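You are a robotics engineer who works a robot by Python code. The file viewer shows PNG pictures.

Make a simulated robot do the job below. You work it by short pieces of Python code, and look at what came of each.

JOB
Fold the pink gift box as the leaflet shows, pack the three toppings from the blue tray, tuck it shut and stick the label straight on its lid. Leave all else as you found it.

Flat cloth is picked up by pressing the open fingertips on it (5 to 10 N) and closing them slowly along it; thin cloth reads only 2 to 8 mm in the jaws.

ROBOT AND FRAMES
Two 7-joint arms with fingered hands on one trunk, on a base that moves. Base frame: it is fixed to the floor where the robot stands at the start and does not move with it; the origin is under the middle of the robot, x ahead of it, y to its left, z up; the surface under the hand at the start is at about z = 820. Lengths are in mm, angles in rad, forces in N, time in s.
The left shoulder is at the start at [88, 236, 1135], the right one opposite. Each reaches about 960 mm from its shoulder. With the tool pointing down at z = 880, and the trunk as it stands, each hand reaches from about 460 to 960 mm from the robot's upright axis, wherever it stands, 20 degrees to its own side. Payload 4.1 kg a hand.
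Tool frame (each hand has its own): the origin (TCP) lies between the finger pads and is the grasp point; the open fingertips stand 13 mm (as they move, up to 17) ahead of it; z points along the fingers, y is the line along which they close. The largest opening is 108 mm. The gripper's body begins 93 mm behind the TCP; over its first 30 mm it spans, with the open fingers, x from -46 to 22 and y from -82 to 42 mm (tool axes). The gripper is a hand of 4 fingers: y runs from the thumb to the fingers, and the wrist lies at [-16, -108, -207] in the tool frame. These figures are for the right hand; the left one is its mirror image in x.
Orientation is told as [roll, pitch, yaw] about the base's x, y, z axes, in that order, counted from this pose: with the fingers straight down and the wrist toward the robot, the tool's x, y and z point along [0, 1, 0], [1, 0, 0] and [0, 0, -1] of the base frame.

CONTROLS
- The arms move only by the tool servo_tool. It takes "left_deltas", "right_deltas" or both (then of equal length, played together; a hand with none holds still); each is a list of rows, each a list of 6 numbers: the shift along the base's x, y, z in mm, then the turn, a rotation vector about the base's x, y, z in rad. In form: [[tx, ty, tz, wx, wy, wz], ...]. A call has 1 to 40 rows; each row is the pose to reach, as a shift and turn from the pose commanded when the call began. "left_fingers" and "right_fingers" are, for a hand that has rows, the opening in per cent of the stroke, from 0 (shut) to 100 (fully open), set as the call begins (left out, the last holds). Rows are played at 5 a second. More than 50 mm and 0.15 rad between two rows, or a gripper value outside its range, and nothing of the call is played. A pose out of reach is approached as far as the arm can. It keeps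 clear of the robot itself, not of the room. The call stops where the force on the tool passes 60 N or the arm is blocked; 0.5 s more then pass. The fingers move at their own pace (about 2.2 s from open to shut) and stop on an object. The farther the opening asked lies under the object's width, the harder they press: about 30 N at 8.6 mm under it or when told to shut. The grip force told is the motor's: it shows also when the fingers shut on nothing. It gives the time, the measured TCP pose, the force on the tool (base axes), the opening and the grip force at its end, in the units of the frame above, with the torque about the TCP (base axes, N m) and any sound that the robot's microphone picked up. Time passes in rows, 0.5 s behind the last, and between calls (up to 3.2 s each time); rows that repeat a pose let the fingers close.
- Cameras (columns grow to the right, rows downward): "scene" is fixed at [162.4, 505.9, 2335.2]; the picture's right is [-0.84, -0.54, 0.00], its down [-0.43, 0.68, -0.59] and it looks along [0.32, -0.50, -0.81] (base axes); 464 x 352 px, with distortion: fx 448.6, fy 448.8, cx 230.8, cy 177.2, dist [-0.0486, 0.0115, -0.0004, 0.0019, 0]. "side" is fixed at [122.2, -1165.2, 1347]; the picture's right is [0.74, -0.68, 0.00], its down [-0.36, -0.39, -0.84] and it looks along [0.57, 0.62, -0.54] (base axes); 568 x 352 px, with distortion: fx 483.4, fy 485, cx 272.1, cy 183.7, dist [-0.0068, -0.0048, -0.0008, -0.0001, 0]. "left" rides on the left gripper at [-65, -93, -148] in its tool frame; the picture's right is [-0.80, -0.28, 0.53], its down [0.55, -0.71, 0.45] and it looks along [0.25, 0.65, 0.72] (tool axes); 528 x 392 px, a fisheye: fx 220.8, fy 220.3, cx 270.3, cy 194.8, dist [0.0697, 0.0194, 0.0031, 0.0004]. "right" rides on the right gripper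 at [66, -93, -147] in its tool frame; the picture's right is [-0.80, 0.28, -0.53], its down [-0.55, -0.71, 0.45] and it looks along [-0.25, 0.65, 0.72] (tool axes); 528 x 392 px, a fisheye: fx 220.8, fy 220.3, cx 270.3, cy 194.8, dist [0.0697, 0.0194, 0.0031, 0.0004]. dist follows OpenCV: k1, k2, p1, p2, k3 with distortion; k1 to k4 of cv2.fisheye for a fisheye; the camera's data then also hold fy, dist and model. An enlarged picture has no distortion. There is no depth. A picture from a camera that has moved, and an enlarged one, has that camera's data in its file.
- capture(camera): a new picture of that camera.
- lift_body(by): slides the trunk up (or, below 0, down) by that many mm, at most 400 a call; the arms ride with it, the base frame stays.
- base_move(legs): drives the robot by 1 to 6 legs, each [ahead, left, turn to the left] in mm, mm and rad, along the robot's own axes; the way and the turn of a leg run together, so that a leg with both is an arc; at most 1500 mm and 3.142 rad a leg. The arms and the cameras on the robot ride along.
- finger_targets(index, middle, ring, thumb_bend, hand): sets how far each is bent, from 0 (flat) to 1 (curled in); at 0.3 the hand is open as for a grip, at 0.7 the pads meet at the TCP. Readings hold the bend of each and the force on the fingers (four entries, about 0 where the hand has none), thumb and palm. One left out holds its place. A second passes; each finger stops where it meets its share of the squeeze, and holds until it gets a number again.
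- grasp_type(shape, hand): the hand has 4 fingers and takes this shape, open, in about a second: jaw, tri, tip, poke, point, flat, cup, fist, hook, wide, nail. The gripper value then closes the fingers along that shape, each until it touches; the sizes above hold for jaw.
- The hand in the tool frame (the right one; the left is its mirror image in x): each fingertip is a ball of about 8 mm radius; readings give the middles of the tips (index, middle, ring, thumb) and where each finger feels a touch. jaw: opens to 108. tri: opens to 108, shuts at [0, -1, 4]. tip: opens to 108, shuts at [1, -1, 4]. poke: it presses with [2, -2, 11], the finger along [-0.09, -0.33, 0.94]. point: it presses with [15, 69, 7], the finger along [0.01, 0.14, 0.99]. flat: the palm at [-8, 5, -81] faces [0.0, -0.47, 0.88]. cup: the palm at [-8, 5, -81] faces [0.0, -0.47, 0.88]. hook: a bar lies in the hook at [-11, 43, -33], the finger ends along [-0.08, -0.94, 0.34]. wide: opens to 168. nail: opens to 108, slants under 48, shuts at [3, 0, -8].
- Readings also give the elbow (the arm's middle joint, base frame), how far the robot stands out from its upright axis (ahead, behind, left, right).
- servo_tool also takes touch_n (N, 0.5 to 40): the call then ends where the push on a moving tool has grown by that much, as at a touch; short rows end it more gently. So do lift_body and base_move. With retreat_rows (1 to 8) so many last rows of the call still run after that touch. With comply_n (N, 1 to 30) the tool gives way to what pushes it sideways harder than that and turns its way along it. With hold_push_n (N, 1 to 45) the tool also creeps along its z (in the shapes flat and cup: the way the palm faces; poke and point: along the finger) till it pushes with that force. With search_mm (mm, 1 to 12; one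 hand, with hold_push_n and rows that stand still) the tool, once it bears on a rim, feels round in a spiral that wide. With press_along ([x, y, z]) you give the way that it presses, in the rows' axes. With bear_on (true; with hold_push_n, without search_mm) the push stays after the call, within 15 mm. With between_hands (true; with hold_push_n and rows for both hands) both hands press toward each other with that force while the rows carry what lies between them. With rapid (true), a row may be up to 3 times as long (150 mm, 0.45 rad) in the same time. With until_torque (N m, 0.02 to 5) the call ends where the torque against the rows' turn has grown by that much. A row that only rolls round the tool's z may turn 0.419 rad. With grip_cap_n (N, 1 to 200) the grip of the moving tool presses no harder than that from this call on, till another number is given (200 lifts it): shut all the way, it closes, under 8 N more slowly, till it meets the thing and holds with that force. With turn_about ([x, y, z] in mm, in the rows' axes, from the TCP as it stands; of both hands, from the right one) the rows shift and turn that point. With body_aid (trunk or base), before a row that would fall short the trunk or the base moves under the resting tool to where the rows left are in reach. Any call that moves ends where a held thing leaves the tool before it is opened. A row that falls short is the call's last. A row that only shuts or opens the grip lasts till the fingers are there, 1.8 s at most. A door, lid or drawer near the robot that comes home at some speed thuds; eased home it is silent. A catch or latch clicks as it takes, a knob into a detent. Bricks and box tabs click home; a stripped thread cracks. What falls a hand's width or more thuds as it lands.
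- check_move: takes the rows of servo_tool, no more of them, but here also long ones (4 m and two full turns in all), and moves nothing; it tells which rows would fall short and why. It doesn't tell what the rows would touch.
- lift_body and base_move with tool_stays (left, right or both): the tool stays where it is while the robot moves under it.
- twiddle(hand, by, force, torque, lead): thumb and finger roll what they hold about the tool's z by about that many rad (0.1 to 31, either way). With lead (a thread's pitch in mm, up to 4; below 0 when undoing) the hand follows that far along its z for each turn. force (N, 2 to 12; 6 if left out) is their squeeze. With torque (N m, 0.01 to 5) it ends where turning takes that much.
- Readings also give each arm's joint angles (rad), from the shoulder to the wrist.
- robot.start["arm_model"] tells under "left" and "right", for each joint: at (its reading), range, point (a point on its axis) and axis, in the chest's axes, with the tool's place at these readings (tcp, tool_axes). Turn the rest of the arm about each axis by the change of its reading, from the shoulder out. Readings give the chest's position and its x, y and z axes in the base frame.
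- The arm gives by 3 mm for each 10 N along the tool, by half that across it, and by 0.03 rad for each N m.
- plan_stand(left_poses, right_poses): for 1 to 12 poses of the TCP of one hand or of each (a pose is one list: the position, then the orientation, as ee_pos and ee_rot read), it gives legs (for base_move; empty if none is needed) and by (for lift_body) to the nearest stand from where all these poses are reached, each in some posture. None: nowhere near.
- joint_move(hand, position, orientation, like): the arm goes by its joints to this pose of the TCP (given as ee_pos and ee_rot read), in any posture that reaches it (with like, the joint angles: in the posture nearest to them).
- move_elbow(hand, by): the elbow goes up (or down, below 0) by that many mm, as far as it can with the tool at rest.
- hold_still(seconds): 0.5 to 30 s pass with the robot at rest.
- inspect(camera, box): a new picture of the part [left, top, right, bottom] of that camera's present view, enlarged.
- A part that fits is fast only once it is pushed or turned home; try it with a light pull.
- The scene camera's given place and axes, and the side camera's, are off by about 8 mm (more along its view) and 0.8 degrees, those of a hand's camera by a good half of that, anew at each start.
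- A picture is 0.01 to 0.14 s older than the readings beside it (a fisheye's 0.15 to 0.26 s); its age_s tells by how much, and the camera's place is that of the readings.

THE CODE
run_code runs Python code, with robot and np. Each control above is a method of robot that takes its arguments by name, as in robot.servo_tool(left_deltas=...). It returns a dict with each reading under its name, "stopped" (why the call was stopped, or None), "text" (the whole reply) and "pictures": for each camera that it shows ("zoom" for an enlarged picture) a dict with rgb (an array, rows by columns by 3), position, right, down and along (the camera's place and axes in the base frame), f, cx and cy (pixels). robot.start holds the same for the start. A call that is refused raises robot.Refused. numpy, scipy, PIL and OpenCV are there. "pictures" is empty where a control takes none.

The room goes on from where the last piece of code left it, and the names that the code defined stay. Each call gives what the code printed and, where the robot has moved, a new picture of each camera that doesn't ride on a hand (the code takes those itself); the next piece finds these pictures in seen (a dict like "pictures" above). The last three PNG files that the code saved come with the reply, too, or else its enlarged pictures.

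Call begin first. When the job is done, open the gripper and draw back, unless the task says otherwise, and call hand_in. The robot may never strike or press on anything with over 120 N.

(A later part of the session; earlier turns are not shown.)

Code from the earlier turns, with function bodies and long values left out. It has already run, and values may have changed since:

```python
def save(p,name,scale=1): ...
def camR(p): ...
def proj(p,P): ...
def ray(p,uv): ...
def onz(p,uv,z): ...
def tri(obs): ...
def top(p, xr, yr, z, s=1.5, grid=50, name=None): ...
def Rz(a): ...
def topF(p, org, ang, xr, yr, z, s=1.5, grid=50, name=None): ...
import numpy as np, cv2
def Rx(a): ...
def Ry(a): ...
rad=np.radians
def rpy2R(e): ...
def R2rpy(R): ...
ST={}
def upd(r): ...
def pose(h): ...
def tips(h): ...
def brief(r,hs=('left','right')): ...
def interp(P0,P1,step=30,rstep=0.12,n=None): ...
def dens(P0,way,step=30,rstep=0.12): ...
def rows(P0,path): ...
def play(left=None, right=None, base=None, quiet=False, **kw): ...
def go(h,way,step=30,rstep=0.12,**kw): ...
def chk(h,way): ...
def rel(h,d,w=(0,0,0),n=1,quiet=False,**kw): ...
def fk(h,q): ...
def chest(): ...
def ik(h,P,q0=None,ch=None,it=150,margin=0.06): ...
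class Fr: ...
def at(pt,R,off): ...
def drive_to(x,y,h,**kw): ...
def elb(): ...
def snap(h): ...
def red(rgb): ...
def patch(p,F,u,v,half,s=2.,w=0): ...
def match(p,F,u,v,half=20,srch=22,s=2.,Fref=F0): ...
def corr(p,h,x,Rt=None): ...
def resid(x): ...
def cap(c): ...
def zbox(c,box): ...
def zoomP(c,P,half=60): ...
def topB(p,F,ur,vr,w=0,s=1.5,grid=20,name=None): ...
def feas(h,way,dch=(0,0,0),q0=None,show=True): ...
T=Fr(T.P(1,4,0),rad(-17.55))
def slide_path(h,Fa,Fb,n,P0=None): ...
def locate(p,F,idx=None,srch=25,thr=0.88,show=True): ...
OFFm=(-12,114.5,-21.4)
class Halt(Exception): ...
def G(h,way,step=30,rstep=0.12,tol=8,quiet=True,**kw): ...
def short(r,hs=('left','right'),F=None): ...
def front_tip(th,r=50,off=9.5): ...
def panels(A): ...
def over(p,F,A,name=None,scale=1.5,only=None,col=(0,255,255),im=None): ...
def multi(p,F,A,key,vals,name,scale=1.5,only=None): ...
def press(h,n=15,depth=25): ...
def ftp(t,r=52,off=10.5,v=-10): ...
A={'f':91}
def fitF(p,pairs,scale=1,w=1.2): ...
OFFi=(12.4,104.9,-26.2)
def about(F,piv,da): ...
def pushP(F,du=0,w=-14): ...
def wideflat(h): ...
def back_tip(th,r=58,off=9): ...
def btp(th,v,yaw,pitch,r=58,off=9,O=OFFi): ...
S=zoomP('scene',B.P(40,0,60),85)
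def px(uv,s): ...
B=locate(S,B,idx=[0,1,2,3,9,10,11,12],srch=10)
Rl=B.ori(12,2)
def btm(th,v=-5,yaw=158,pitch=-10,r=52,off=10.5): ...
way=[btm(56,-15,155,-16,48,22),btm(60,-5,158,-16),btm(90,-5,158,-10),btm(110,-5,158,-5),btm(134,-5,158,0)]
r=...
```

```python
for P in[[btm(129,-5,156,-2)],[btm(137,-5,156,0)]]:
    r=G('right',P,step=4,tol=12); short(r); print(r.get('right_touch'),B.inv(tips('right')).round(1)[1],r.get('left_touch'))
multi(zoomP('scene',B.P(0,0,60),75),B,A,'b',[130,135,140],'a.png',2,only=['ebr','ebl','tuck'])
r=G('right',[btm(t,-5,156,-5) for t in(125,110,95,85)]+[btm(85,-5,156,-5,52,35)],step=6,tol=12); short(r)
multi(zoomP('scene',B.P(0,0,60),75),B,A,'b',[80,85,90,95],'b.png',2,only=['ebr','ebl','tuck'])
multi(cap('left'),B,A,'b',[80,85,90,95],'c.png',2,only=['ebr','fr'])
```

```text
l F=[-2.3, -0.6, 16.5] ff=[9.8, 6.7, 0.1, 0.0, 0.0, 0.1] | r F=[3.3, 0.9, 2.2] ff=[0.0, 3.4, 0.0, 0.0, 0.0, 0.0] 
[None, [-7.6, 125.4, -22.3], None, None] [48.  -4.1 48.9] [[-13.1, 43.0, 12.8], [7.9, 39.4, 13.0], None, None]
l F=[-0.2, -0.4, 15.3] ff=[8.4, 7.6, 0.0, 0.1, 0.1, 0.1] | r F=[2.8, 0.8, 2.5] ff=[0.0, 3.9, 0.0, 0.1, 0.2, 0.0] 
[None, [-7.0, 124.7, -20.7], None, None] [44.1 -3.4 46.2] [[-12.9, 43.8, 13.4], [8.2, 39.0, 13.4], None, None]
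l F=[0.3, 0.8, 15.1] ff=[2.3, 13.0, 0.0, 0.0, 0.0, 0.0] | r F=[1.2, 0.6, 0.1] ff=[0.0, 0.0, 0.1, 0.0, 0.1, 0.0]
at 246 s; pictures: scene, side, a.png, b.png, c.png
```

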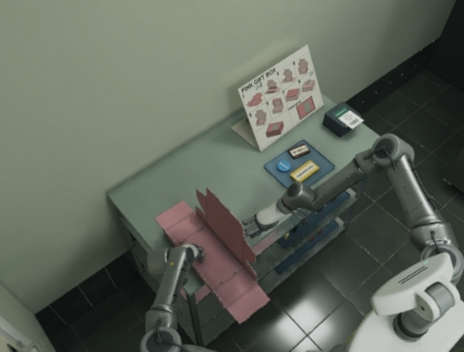

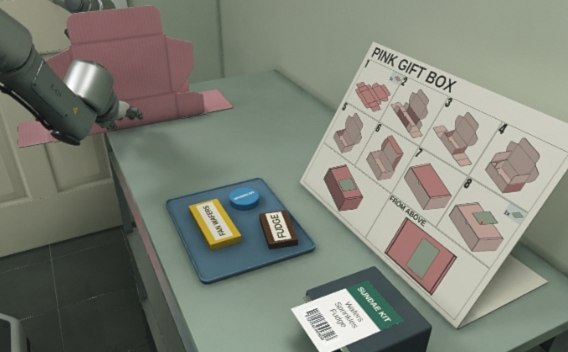

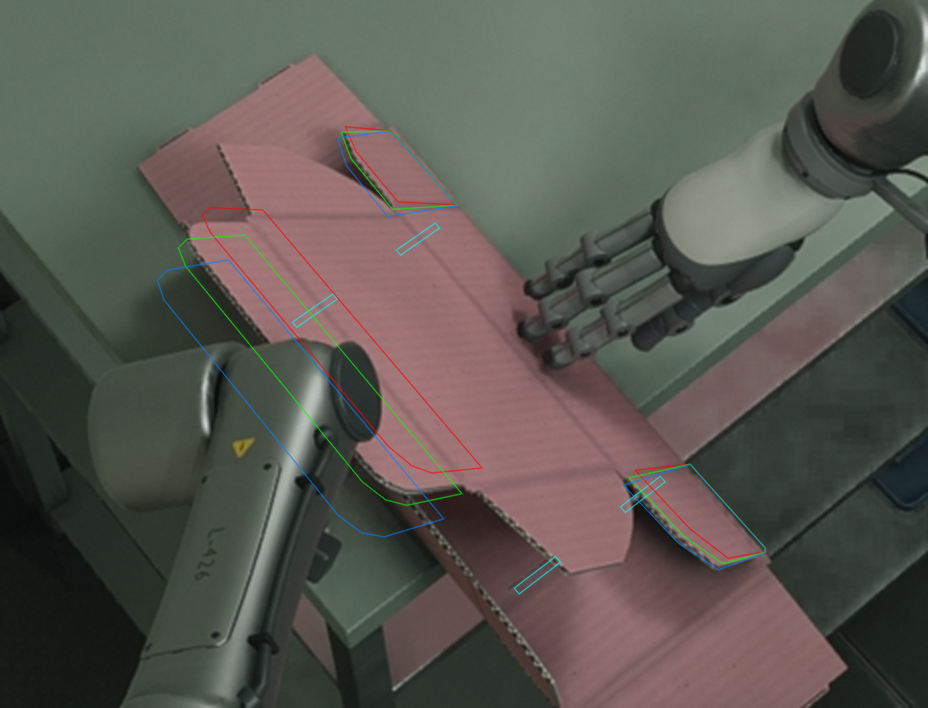

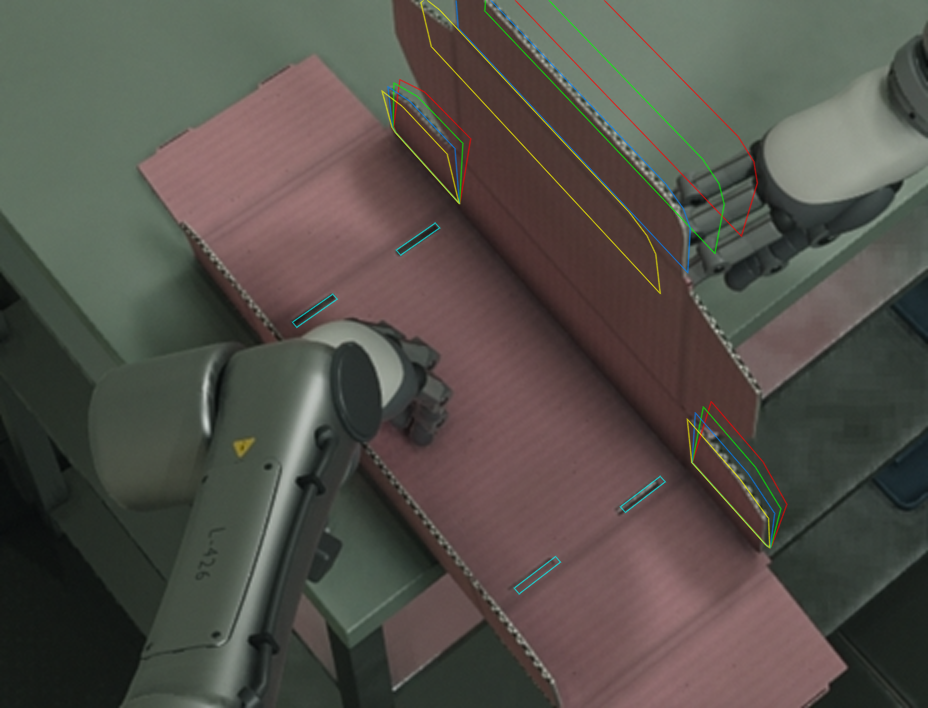

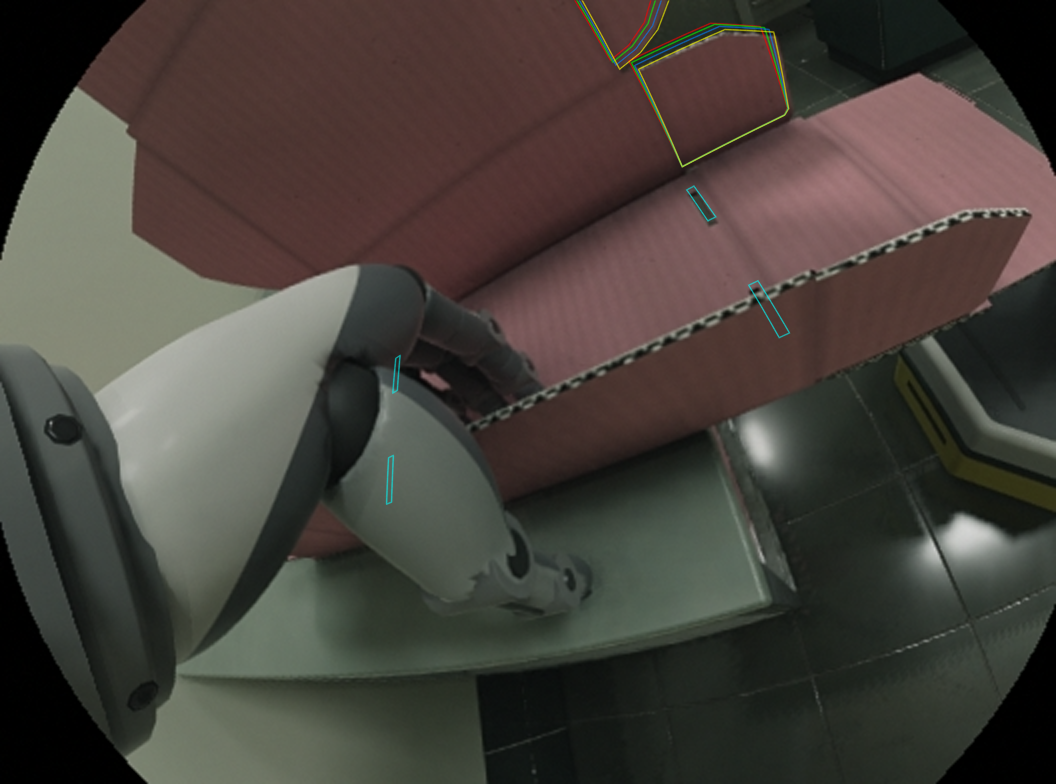

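```python
A['b']=91; A['lid']=-1
multi(cap('left'),B,A,'f',[78,82,86,90],'a.png',2,only=['efr'])
Rf=B.ori(157,6)
r=G('right',[at(B.P(105,0,13),Rf,OFFm)],step=12,tol=10); print(B.inv(tips('right')).round(1))
r=go('right',at(B.P(87,0,13),Rf,OFFm),step=3,touch_n=2,quiet=True); short(r); print(B.inv(tips('right')).round(1))
OFFmL=(12,114.5,-21.4); OFFiL=(-12.4,104.9,-26.2)
def ftl(t,r=52,off=10.5,v=0,yaw=18,pitch=5): u,w=front_tip(t,r,off); return at(B.P(u,v,w),B.ori(yaw,pitch),OFFmL)
way=[(B.P(-84,-5,125),B.ori(12,2)),(B.P(-215,-40,125),B.ori(18,5)),ftl(80,52,30),ftl(100),ftl(134)]
feas('left',way)
```

```text
[[102.9 -26.6  18.2]
 [104.6   0.7  11.4]
 [119.3  18.2  17.5]
 [147.6 -48.   27.3]]
l F=[-0.7, 0.4, 15.9] ff=[4.3, 11.6, 0.0, 0.0, 0.0, 0.0] | r F=[0.6, -0.5, 0.6] ff=[0.0, 0.0, 0.1, 0.0, 0.0, 0.0] 
[[ 8.850e+01 -2.720e+01  1.870e+01]
 [ 9.020e+01  1.000e-01  1.190e+01]
 [ 1.048e+02  1.760e+01  1.800e+01]
 [ 1.331e+02 -4.870e+01  2.780e+01]]
  l [62.0, -64.0, 125.0] err 0 elbow [-220.0, 222.0, 419.0] wrist [58.0, 39.0, 336.0] q [1.32, 0.99, -1.37, 1.59, 1.95, -0.88, -0.68]
  l [29.0, 68.0, 125.0] err 0 elbow [-285.0, 288.0, 437.0] wrist [18.0, 159.0, 341.0] q [1.26, 1.23, -1.36, 1.67, 1.99, -0.9, -0.76]
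  l [22.0, 73.0, 36.0] err 0 elbow [-279.0, 282.0, 392.0] wrist [11.0, 163.0, 251.0] q [1.14, 1.16, -1.4, 1.61, 1.95, -0.79, -0.83]
  l [21.0, 36.0, 43.0] err 0 elbow [-268.0, 273.0, 397.0] wrist [11.0, 126.0, 258.0] q [1.18, 1.14, -1.44, 1.67, 1.88, -0.75, -0.71]
  l [21.0, 6.0, 34.0] err 0 elbow [-256.0, 261.0, 392.0] wrist [10.0, 96.0, 250.0] q [1.19, 1.09, -1.47, 1.69, 1.82, -0.71, -0.62]
at 248 s; pictures: scene, side, a.png
```

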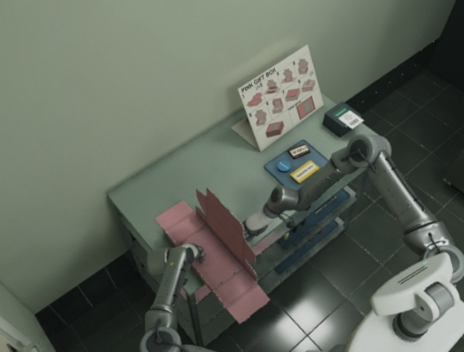

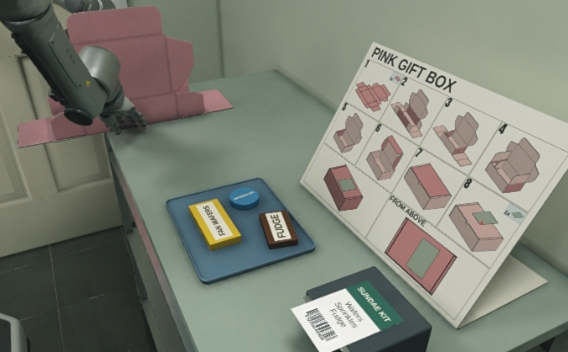

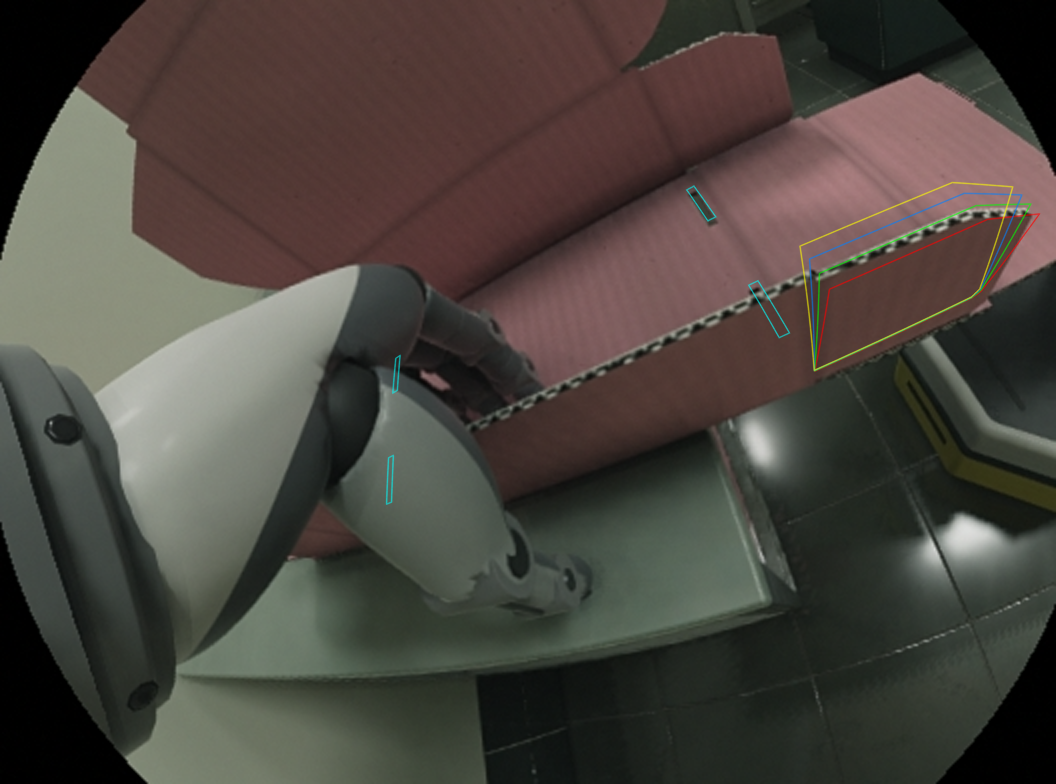

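```python
rel('left',(0,0,30),n=3,quiet=True)
G('left',way[:2],step=25,tol=12)
upd(robot.grasp_type(shape='flat',hand='left')); upd(robot.hold_still(seconds=1.5)); print(ST['left_fingertips'])
G('left',ftl(80,52,28),step=20,tol=12); print(B.inv(tips('left')).round(1))
for P in[[ftl(82),ftl(95)],[ftl(110)],[ftl(122),ftl(130)]]:
    r=G('left',P,step=5,tol=12); short(r); print(r.get('left_touch'),B.inv(tips('left')).round(1)[:2],r.get('right_touch'))
S=zoomP('scene',B.P(0,0,60),75); multi(S,B,A,'f',[120,130,140],'a.png',2,only=['efr','efl','f'])
```

```text
[[-12.5, 103.7, -26.0], [11.8, 115.1, -21.3], [35.0, 105.2, -26.4], [-13.8, 54.1, -30.6]]
[[-114.2  -26.9   54.9]
 [-111.3   -0.4   49.2]
 [-127.5   18.8   55.1]
 [-160.4  -43.3   63.8]]
l F=[-1.0, 0.2, -0.6] ff=[0.0, 1.0, 0.1, 0.1, 0.1, 0.1] | r F=[1.0, -0.7, 1.0] ff=[0.1, 0.8, 0.0, 0.1, 0.0, 0.1] 
[None, [7.2, 123.2, -19.8], None, None] [[-83.5 -25.2  59.5]
 [-82.1   1.   53.4]] [None, [-7.4, 122.6, -19.4], None, None]
l F=[-3.0, -0.1, -0.3] ff=[0.0, 2.0, 0.0, 0.1, 0.0, 0.1] | r F=[1.8, 0.1, 1.0] ff=[1.5, 0.8, 0.1, 0.1, 0.1, 0.0] 
[None, [8.3, 122.3, -17.8], None, None] [[-67.4 -25.7  57.4]
 [-66.5   0.4  50.5]] [[17.1, 112.5, -24.4], [-7.7, 123.1, -19.2], None, None]
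l F=[-3.4, 1.2, 0.3] ff=[0.0, 3.0, 0.0, 0.1, 0.1, 0.1] | r F=[3.6, -0.7, 0.3] ff=[2.0, 1.5, 0.0, 0.0, 0.0, 0.0] 
[None, [8.0, 122.3, -18.8], None, None] [[-52.2 -26.6  54.3]
 [-50.5  -1.4  46.6]] [[18.0, 111.1, -22.9], [-8.2, 121.6, -18.4], None, None]
at 260 s; pictures: scene, side, a.png
```

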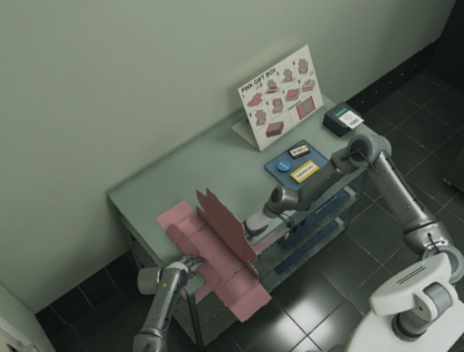

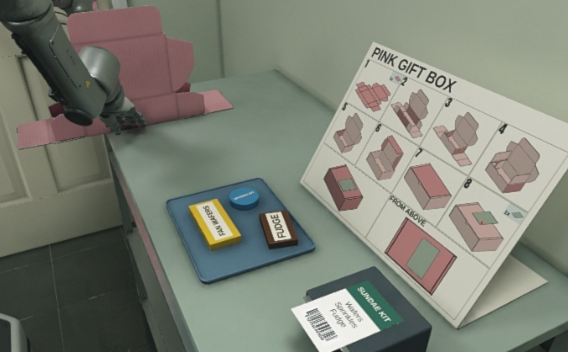

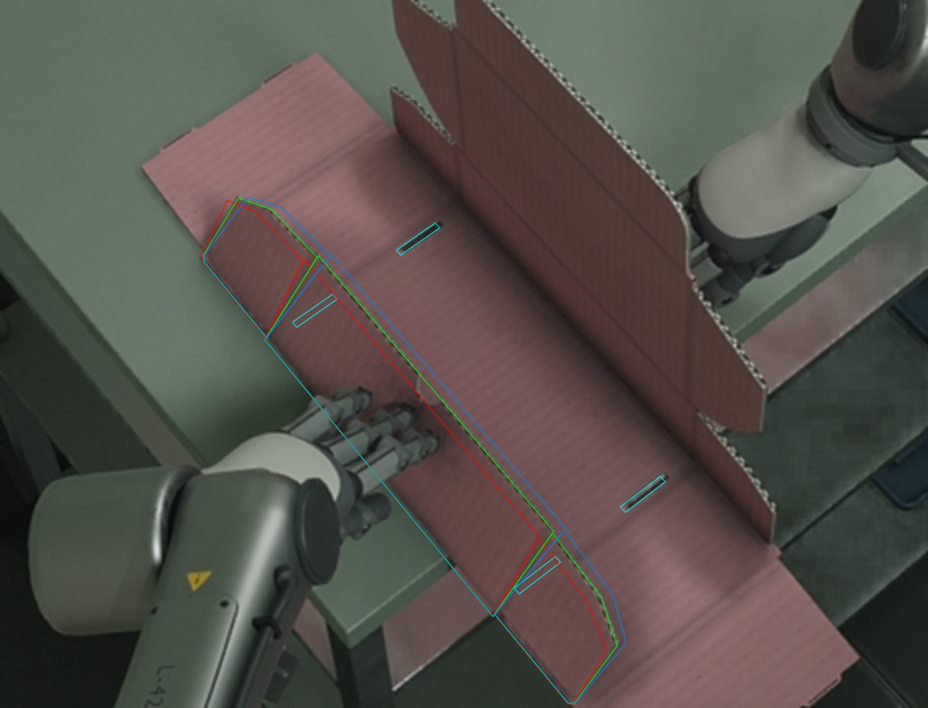

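```python
r=G('left',ftl(137),step=3,tol=12); short(r); print(B.inv(tips('left')).round(1)[:2])
r=G('left',[ftl(t) for t in(122,105,90)]+[ftl(85,52,35)],step=6,tol=12); short(r)
S=zoomP('scene',B.P(0,0,60),75); B=locate(S,B,idx=[0,1,2,3,9,10,11,12],srch=10)
multi(S,B,A,'f',[85,90,95],'a.png',2,only=['efr','efl','f']); multi(cap('left'),B,A,'f',[85,90,95],'b.png',2,only=['efr','f'])
```

```text
l F=[-4.2, -0.1, 1.8] ff=[0.0, 6.0, 0.1, 0.0, 0.1, 0.1] | r F=[4.6, -0.3, -1.2] ff=[1.5, 2.6, 0.1, 0.0, 0.0, 0.1] 
[[-45.8 -25.4  50.3]
 [-41.4   1.   50.3]]
l F=[0.2, -0.7, 0.1] ff=[0.0, 0.1, 0.1, 0.1, 0.0, 0.1] | r F=[-0.5, -0.2, -0.5] ff=[0.0, 0.0, 0.0, 0.0, 0.0, 0.0] 
n 5 med res 0.5 T: [  63.4 -145.8    0. ] ang -90.9
at 265 s; pictures: scene, side, a.png, b.png
```

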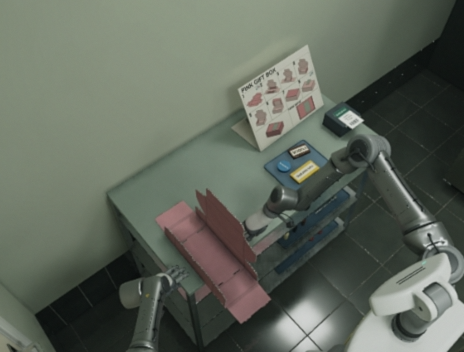

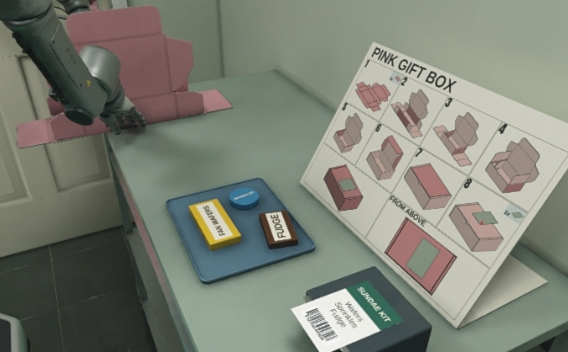

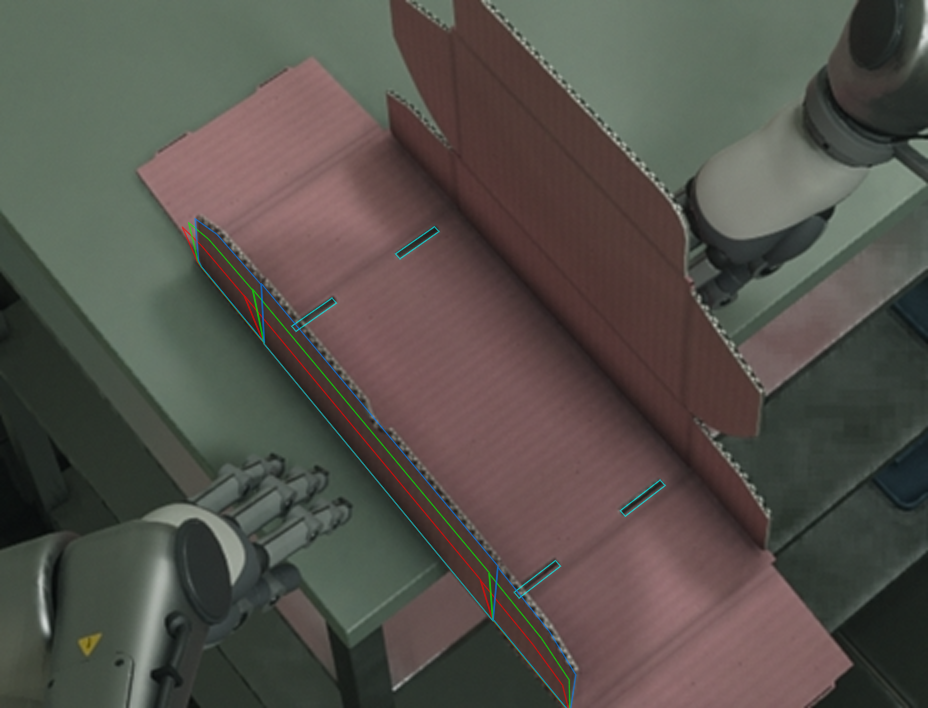

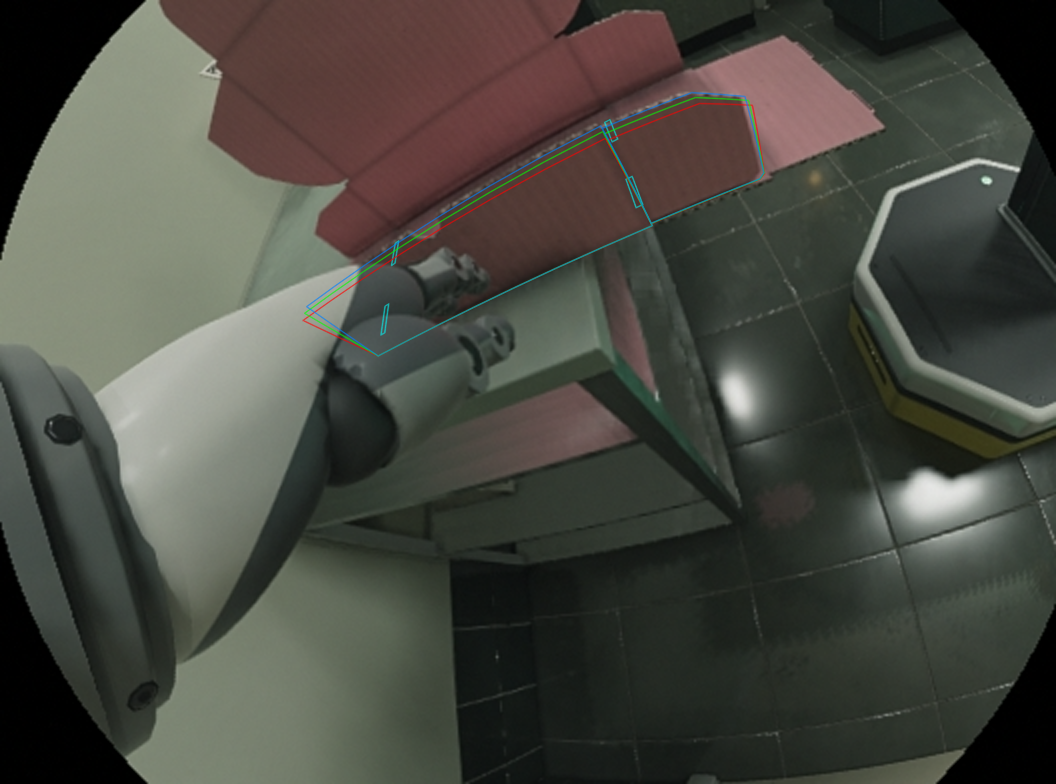

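```python
A['f']=95
def ear_tip(su,sv,phi,r=50,off=9.5,w=35):
    t=rad(phi); e=np.array([-su*np.sin(t),sv*np.cos(t)]); n=np.array([su*np.cos(t),sv*np.sin(t)])
    q=np.array([su*74.5,sv*113.])+r*e+off*n; return q[0],q[1],w
def earP(su,sv,phi,yaw,pitch,O=OFFi,F=None,**k): F=F or B; return at(F.P(*ear_tip(su,sv,phi,**k)),F.ori(yaw,pitch),O)
wb=[earP(1,-1,0,135,0,off=25),earP(1,-1,60,100,0),earP(1,-1,90,85,0),earP(1,-1,134,70,0)]
wf=[earP(-1,-1,0,98,0,off=20,r=55),earP(-1,-1,60,105,0),earP(-1,-1,134,110,0)]
hold=[(B.P(-80,55,14),B.ori(20,2))]
print(ST['chest position'],T.inv(ST['chest position']))
q0r=np.array([0.5,0.75,-1.38,2.29,-0.01,-1.41,1.32])
for dch in[(0,0,0),(0,80,0),(-30,100,0),(0,150,0),(0,100,100)]:
    print(dch); feas('left',hold,dch); feas('right',wb,dch,q0=q0r); feas('right',wf,dch,q0=q0r)
```

```text
[-49.8, 35.1, 1222.4] [-611.1552086  -246.17009084  402.4       ]
(0, 0, 0)
  l [120.0, -67.0, 14.0] err 0 elbow [-191.0, 167.0, 346.0] wrist [102.0, 34.0, 225.0] q [1.21, 0.78, -1.39, 1.25, 1.91, -0.78, -0.75]
  r [-168.0, -325.0, 9.0] err 0 elbow [-308.0, -743.0, 234.0] wrist [-234.0, -412.0, 216.0] q [0.72, 0.92, -1.39, 2.35, 0.31, -1.07, 0.98]
  r [-185.0, -208.0, 9.0] err 0 elbow [-288.0, -567.0, 123.0] wrist [-289.0, -241.0, 216.0] q [0.67, 0.37, -1.39, 2.2, 0.06, -1.8, 1.48]
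  r [-165.0, -170.0, 9.0] err 0 elbow [-261.0, -504.0, 136.0] wrist [-274.0, -175.0, 216.0] q [0.78, 0.22, -1.41, 2.03, 0.14, -1.95, 1.75]
  r [-125.0, -151.0, 9.0] err 0 elbow [-200.0, -466.0, 210.0] wrist [-231.0, -127.0, 216.0] q [1.04, 0.19, -1.52, 1.88, 0.47, -1.95, 2.18]
  r [-206.0, -74.0, 9.0] err 0 elbow [-302.0, -423.0, 105.0] wrist [-311.0, -103.0, 216.0] q [0.69, -0.01, -1.4, 1.88, 0.01, -1.88, 1.49]
  r [-181.0, -145.0, 9.0] err 0 elbow [-289.0, -509.0, 111.0] wrist [-282.0, -187.0, 216.0] q [0.68, 0.21, -1.36, 2.06, 0.06, -1.76, 1.37]
  r [-116.0, -159.0, 9.0] err 0 elbow [-264.0, -535.0, 137.0] wrist [-213.0, -209.0, 216.0] q [0.75, 0.3, -1.28, 1.98, 0.18, -1.57, 1.25]
(0, 80, 0)
  l [120.0, -67.0, 14.0] err 0 elbow [-172.0, 204.0, 344.0] wrist [102.0, 34.0, 225.0] q [1.26, 0.66, -1.44, 1.26, 1.82, -0.73, -0.58]
  r [-168.0, -325.0, 9.0] err 0 elbow [-355.0, -722.0, 285.0] wrist [-234.0, -412.0, 216.0] q [0.67, 1.15, -1.38, 2.38, 0.33, -0.86, 0.92]
  r [-185.0, -208.0, 9.0] err 0 elbow [-312.0, -571.0, 141.0] wrist [-289.0, -241.0, 216.0] q [0.61, 0.59, -1.37, 2.34, 0.05, -1.71, 1.46]
  r [-165.0, -170.0, 9.0] err 0 elbow [-300.0, -497.0, 116.0] wrist [-274.0, -175.0, 216.0] q [0.63, 0.39, -1.33, 2.19, 0.04, -1.92, 1.61]
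  r [-125.0, -151.0, 9.0] err 0 elbow [-205.0, -467.0, 214.0] wrist [-231.0, -127.0, 216.0] q [0.99, 0.39, -1.53, 2.07, 0.43, -1.93, 2.17]
  r [-206.0, -74.0, 9.0] err 0 elbow [-305.0, -420.0, 98.0] wrist [-311.0, -103.0, 216.0] q [0.63, 0.18, -1.39, 2.09, -0.01, -1.89, 1.47]
  r [-181.0, -145.0, 9.0] err 0 elbow [-303.0, -511.0, 118.0] wrist [-282.0, -187.0, 216.0] q [0.62, 0.42, -1.34, 2.23, 0.06, -1.72, 1.35]
  r [-116.0, -159.0, 9.0] err 0 elbow [-280.0, -535.0, 149.0] wrist [-213.0, -209.0, 216.0] q [0.7, 0.51, -1.26, 2.13, 0.2, -1.52, 1.23]
(-30, 100, 0)
  l [120.0, -67.0, 14.0] err 0 elbow [-190.0, 179.0, 335.0] wrist [102.0, 34.0, 225.0] q [1.28, 0.54, -1.39, 1.04, 1.87, -0.8, -0.69]
  r [-168.0, -325.0, 9.0] err 0 elbow [-382.0, -706.0, 303.0] wrist [-234.0, -412.0, 216.0] q [0.72, 1.19, -1.37, 2.31, 0.42, -0.77, 0.86]
  r [-185.0, -208.0, 9.0] err 0 elbow [-334.0, -573.0, 163.0] wrist [-289.0, -241.0, 216.0] q [0.65, 0.67, -1.34, 2.31, 0.12, -1.62, 1.45]
  r [-165.0, -170.0, 9.0] err 0 elbow [-317.0, -501.0, 136.0] wrist [-274.0, -175.0, 216.0] q [0.67, 0.46, -1.3, 2.17, 0.11, -1.84, 1.61]
  r [-125.0, -151.0, 9.0] err 0 elbow [-286.0, -455.0, 149.0] wrist [-231.0, -127.0, 216.0] q [0.77, 0.36, -1.28, 1.99, 0.21, -1.95, 1.83]
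  r [-206.0, -74.0, 9.0] err 0 elbow [-323.0, -424.0, 109.0] wrist [-311.0, -103.0, 216.0] q [0.66, 0.25, -1.35, 2.09, 0.04, -1.83, 1.45]
  r [-181.0, -145.0, 9.0] err 0 elbow [-326.0, -513.0, 133.0] wrist [-282.0, -187.0, 216.0] q [0.65, 0.49, -1.3, 2.21, 0.11, -1.64, 1.33]
  r [-116.0, -159.0, 9.0] err 0 elbow [-305.0, -532.0, 164.0] wrist [-213.0, -209.0, 216.0] q [0.72, 0.56, -1.22, 2.09, 0.26, -1.44, 1.2]
(0, 150, 0)
  l [120.0, -67.0, 14.0] err 0 elbow [-158.0, 227.0, 341.0] wrist [102.0, 34.0, 225.0] q [1.3, 0.54, -1.47, 1.21, 1.76, -0.7, -0.46]
  r [-168.0, -325.0, 9.0] err 0 elbow [-397.0, -685.0, 336.0] wrist [-234.0, -412.0, 216.0] q [0.64, 1.34, -1.38, 2.36, 0.37, -0.65, 0.86]
  r [-185.0, -208.0, 9.0] err 0 elbow [-345.0, -572.0, 172.0] wrist [-289.0, -241.0, 216.0] q [0.55, 0.81, -1.33, 2.42, 0.05, -1.58, 1.43]
  r [-165.0, -170.0, 9.0] err 0 elbow [-320.0, -500.0, 134.0] wrist [-274.0, -175.0, 216.0] q [0.58, 0.58, -1.3, 2.31, 0.05, -1.84, 1.59]
  r [-125.0, -151.0, 9.0] err 0 elbow [-254.0, -464.0, 176.0] wrist [-232.0, -127.0, 216.0] q [0.8, 0.53, -1.39, 2.18, 0.26, -1.94, 1.96]
  r [-206.0, -74.0, 9.0] err 0 elbow [-316.0, -421.0, 102.0] wrist [-311.0, -103.0, 216.0] q [0.59, 0.36, -1.38, 2.25, -0.02, -1.86, 1.45]
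  r [-181.0, -145.0, 9.0] err 0 elbow [-325.0, -514.0, 139.0] wrist [-282.0, -187.0, 216.0] q [0.57, 0.62, -1.32, 2.35, 0.07, -1.63, 1.33]
  r [-116.0, -159.0, 9.0] err 0 elbow [-303.0, -534.0, 173.0] wrist [-213.0, -209.0, 216.0] q [0.65, 0.7, -1.24, 2.23, 0.22, -1.42, 1.22]
(0, 100, 100)
  l [120.0, -67.0, 14.0] err 0 elbow [-175.0, 169.0, 377.0] wrist [102.0, 34.0, 225.0] q [1.15, 0.47, -1.41, 0.98, 1.83, -0.69, -0.76]
  r [-168.0, -325.0, 9.0] err 0 elbow [-374.0, -693.0, 344.0] wrist [-234.0, -412.0, 216.0] q [0.56, 1.08, -1.46, 2.12, 0.14, -0.66, 0.96]
  r [-185.0, -208.0, 9.0] err 0 elbow [-381.0, -566.0, 204.0] wrist [-289.0, -241.0, 216.0] q [0.41, 0.6, -1.35, 2.11, -0.12, -1.43, 1.38]
  r [-165.0, -170.0, 9.0] err 0 elbow [-374.0, -494.0, 175.0] wrist [-274.0, -175.0, 216.0] q [0.41, 0.4, -1.3, 1.98, -0.15, -1.64, 1.52]
  r [-125.0, -151.0, 9.0] err 0 elbow [-360.0, -435.0, 167.0] wrist [-231.0, -127.0, 216.0] q [0.45, 0.24, -1.21, 1.79, -0.15, -1.76, 1.64]
  r [-206.0, -74.0, 9.0] err 0 elbow [-348.0, -436.0, 174.0] wrist [-311.0, -103.0, 216.0] q [0.5, 0.26, -1.46, 1.91, -0.14, -1.62, 1.49]
  r [-181.0, -145.0, 9.0] err 0 elbow [-341.0, -519.0, 203.0] wrist [-282.0, -187.0, 216.0] q [0.52, 0.49, -1.43, 2.03, -0.08, -1.44, 1.4]
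  r [-116.0, -159.0, 9.0] err 0 elbow [-309.0, -533.0, 233.0] wrist [-213.0, -209.0, 216.0] q [0.62, 0.54, -1.38, 1.94, 0.06, -1.26, 1.3]
at 265 s; pictures: none, as the robot has not moved
```

```python
G('right',[at(B.P(125,-20,40),B.ori(155,0),OFFm),at(B.P(160,-120,90),B.ori(135,-5),OFFm)],step=20,tol=12)
G('left',[(B.P(-215,-10,130),B.ori(20,2))],step=25,tol=12)
r=upd(robot.lift_body(by=70))
p=T.P(-618,-178,0); drive_to(p[0],p[1],T.a); print(elb())
upd(robot.grasp_type(shape='jaw',hand='left'))
def onefinger(h):
    upd(robot.grasp_type(shape='point',hand=h)); upd(robot.finger_targets(index=0.02,hand=h)); upd(robot.hold_still(seconds=1)); print(ST[h+'_fingertips'],ST[h+'_bend'])
onefinger('right')
save(zoomP('side',tips('right')[0],70),'a.png',1.5); save(cap('right'),'b.png',1.5)
```

```text
None [-32.1, 94.4, -0.312] [752.0, 289.0, 605.0, 597.0]
elbows T: L[-278.0, 346.0, 502.0] R[-265.0, -701.0, 494.0]
[[13.3, 102.3, -24.0], [-9.8, -7.5, -61.4], [-27.5, -9.5, -67.3], [10.2, 34.0, -28.6]] [0.0, 0.99, 1.0, 1.0]
at 276 s; pictures: scene, side, a.png, b.png
```

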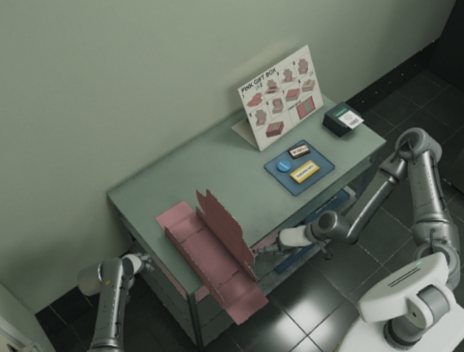

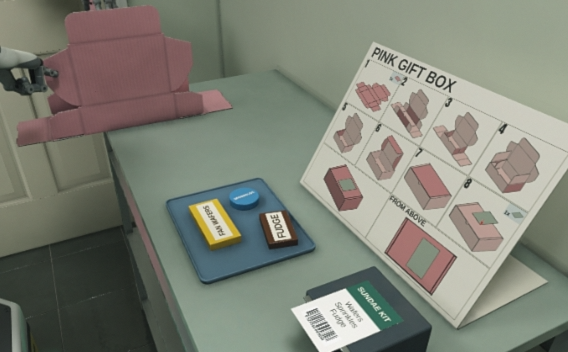

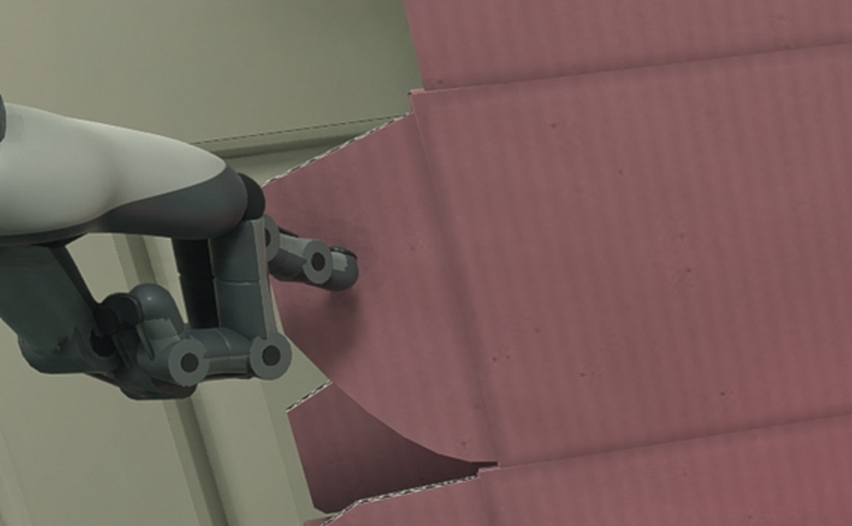

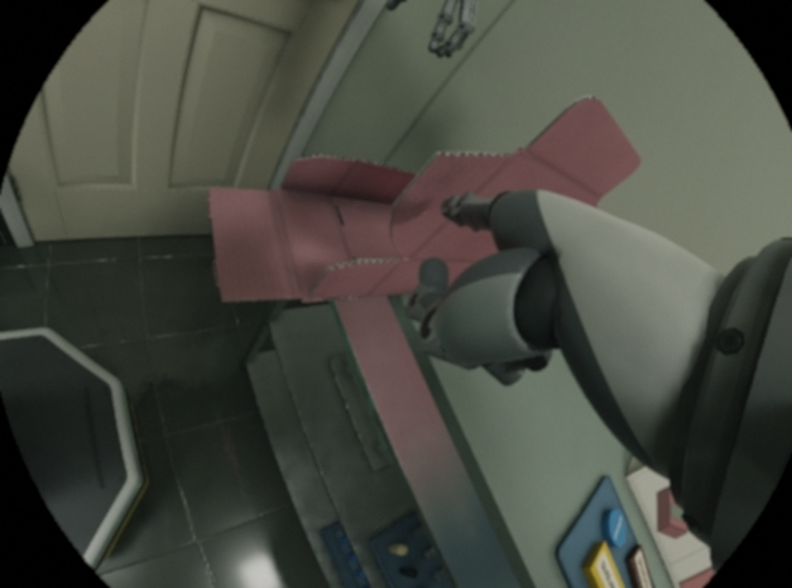

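```python
print(B.inv(tips('right')).round(1), ST['right_finger forces'])
OFF1=(13.3,102.3,-24.0)
G('right',[at(B.P(135,-150,150),B.ori(135,-5),OFF1),at(B.P(125,-190,60),B.ori(135,0),OFF1)],step=20,tol=12)
S=zoomP('scene',B.P(0,0,60),75); B=locate(S,B,idx=[0,1,2,3,9,10,11,12],srch=10)
Rl=B.ori(15,3)
way=[(B.P(-78,55,135),Rl),(B.P(-78,55,30),Rl)]; feas('left',way)
G('left',way[0],left_fingers=60,tol=12); print(B.inv(tips('left')).round(1))
G('left',way[1],step=15,touch_n=3); print(B.inv(tips('left')).round(1))
press('left',16); print(B.inv(tips('left')).round(1),ST.get('left_touch'))
over(zoomP('scene',B.P(0,-30,60),75),B,A,'a.png',2)
```

```text
[[  86.4 -147.   163.3]
 [ 182.3 -210.3  191. ]
 [ 196.6 -199.5  196.7]
 [ 136.9 -193.2  162. ]] [0.0, 0.0, 0.0, 0.1, 0.0, 0.1]
n 4 med res 0.41 T: [  63.4 -142.3    0. ] ang -92.47
  l [122.0, -67.0, 135.0] err 0 elbow [-170.0, 196.0, 444.0] wrist [116.0, 32.0, 347.0] q [1.3, 0.7, -1.37, 1.25, 1.9, -0.87, -0.73]
  l [122.0, -67.0, 30.0] err 0 elbow [-173.0, 159.0, 378.0] wrist [116.0, 32.0, 242.0] q [1.17, 0.55, -1.36, 1.02, 1.89, -0.82, -0.9]
[[ -36.8   57.6  128.5]
 [ -41.8   76.6  129.3]
 [ -44.7   94.4  132.7]
 [-116.9   49.7  134.7]]
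[[ -38.3   58.    24.4]
 [ -43.3   77.    25.3]
 [ -46.2   94.7   28.7]
 [-118.4   50.    30.2]]
l F=[-3.3, -2.3, 18.3] ff=[12.8, 4.6, 0.0, 0.1, 0.1, 0.0] | r F=[0.5, 0.1, -0.5] ff=[0.0, 0.0, 0.0, 0.1, 0.0, 0.1] 
[[ -40.1   57.1   11.9]
 [ -44.4   75.7   13.4]
 [ -46.5   94.3   16. ]
 [-118.8   49.7   15.7]] [[-13.4, 41.7, 12.8], [11.4, 38.4, 12.9], None, None]
at 290 s; pictures: scene, side, a.png
```

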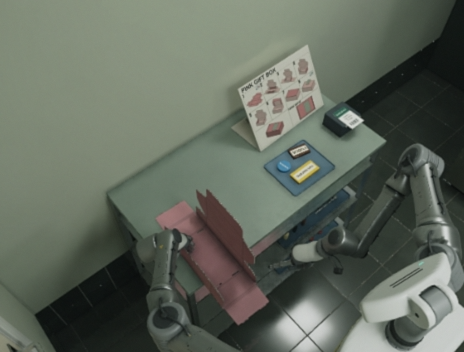

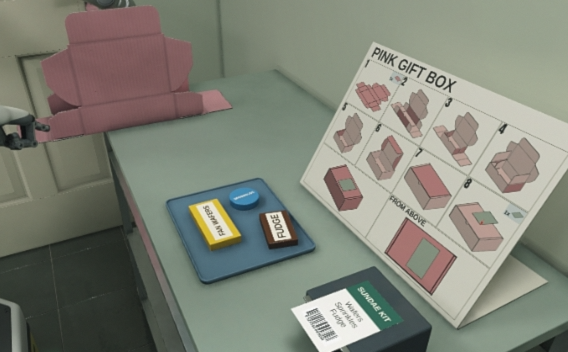

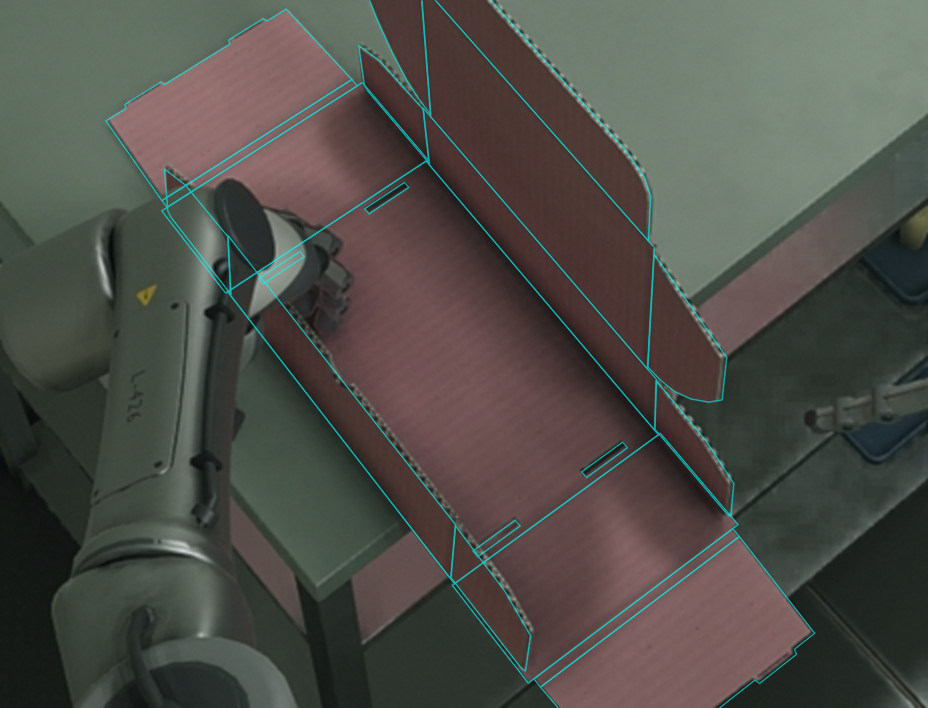

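```python
def eb(phi,**k):
    yaw=np.interp(phi,[0,60,90,134],[135,102,87,72]); return earP(1,-1,phi,yaw,0,OFF1,w=38,**k)
G('right',eb(0,off=24,r=52),step=15,tol=10)
for seg in([0,15,30],[45,60],[75,90],[105,120,134]):
    r=G('right',[eb(p) for p in seg],step=6,rstep=0.06,tol=12); short(r); print(seg[-1],r.get('right_touch'),B.inv(tips('right'))[0].round(1),np.round(ear_tip(1,-1,seg[-1]),1))
S=zoomP('scene',B.P(0,-60,40),50); multi(S,B,A,'ebr',[120,130,140],'a.png',2)
```

```text
l F=[-2.1, 0.4, 16.5] ff=[8.0, 8.1, 0.0, 0.2, 0.0, 0.1] | r F=[1.6, -0.8, -0.5] ff=[1.3, 0.1, 0.0, 0.0, 0.1, 0.1] 
30 [[22.4, 115.8, -32.4], None, None, None] [  51.8 -157.6   45.8] [  57.7 -161.1   35. ]
l F=[1.6, 1.2, 15.9] ff=[6.8, 9.1, 0.0, 0.0, 0.1, 0.0] | r F=[0.0, -0.6, -0.8] ff=[0.7, 0.0, 0.0, 0.1, 0.1, 0.0] 
60 [[16.2, 106.1, -18.6], None, None, None] [  39.2 -149.1   34.8] [  35.9 -146.2   35. ]
l F=[-0.2, 1.0, 17.1] ff=[7.3, 9.6, 0.0, 0.1, 0.0, 0.0] | r F=[0.2, -1.3, 0.4] ff=[0.7, 0.0, 0.0, 0.0, 0.0, 0.0] 
90 [[7.0, 118.5, -34.6], None, None, None] [  27.2 -114.9   46.4] [  24.5 -122.5   35. ]
l F=[-0.0, 0.6, 16.8] ff=[8.3, 7.8, 0.0, 0.1, 0.1, 0.1] | r F=[-0.8, -0.1, 0.3] ff=[0.7, 0.0, 0.1, 0.1, 0.0, 0.0] 
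134 [[20.8, 114.9, -31.9], None, None, None] [ 20.  -79.   43.2] [ 31.9 -85.1  35. ]
at 304 s; pictures: scene, side, a.png
```

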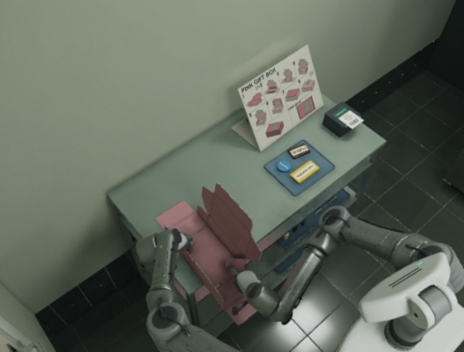

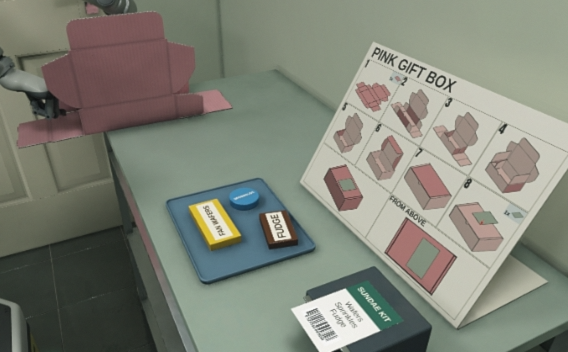

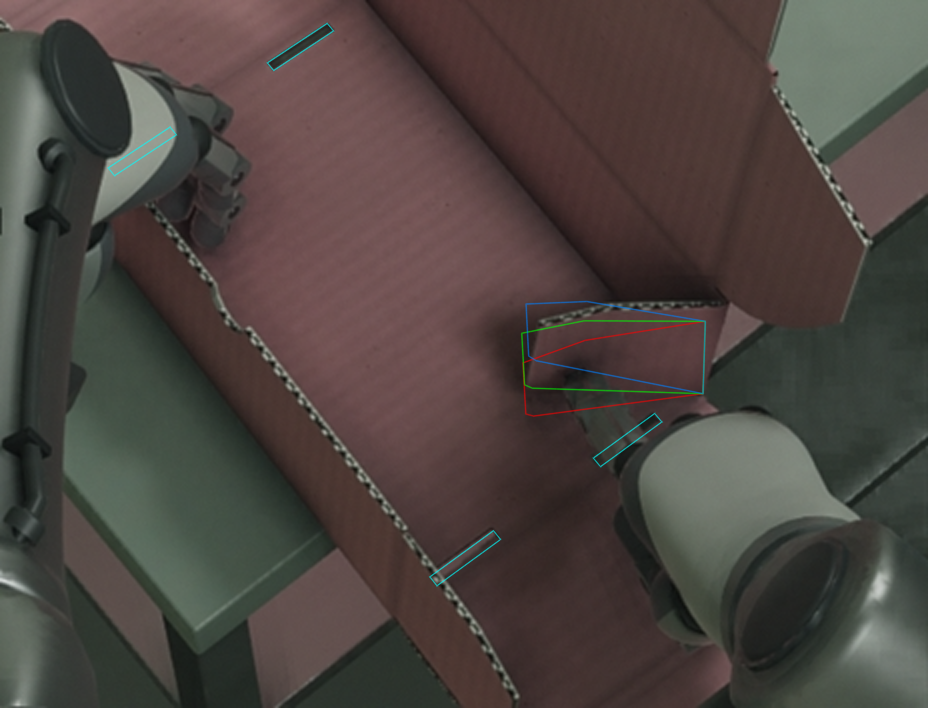

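```python
r=G('right',[eb(p) for p in(120,105,90)]+[eb(75,off=25),at(B.P(10,-185,60),B.ori(95,0),OFF1)],step=8,rstep=0.06,tol=12); short(r)
A['ebr']=90
S=zoomP('scene',B.P(0,-60,70),60); im=multi(S,B,A,'b',[80,85,90],'a.png',2,only=['ebr','fr','b'])
multi(cap('right'),B,A,'b',[80,85,90],'b.png',2,only=['ebr','fr','b'])
multi(cap('left'),B,A,'b',[80,85,90],'c.png',2,only=['ebr','fr','b'])
```

```text
l F=[1.5, -0.3, 16.7] ff=[1.7, 13.7, 0.0, 0.1, 0.0, 0.0] | r F=[-0.5, 0.2, -0.5] ff=[0.1, 0.0, 0.1, 0.0, 0.0, 0.1]
at 308 s; pictures: scene, side, a.png, b.png, c.png
```

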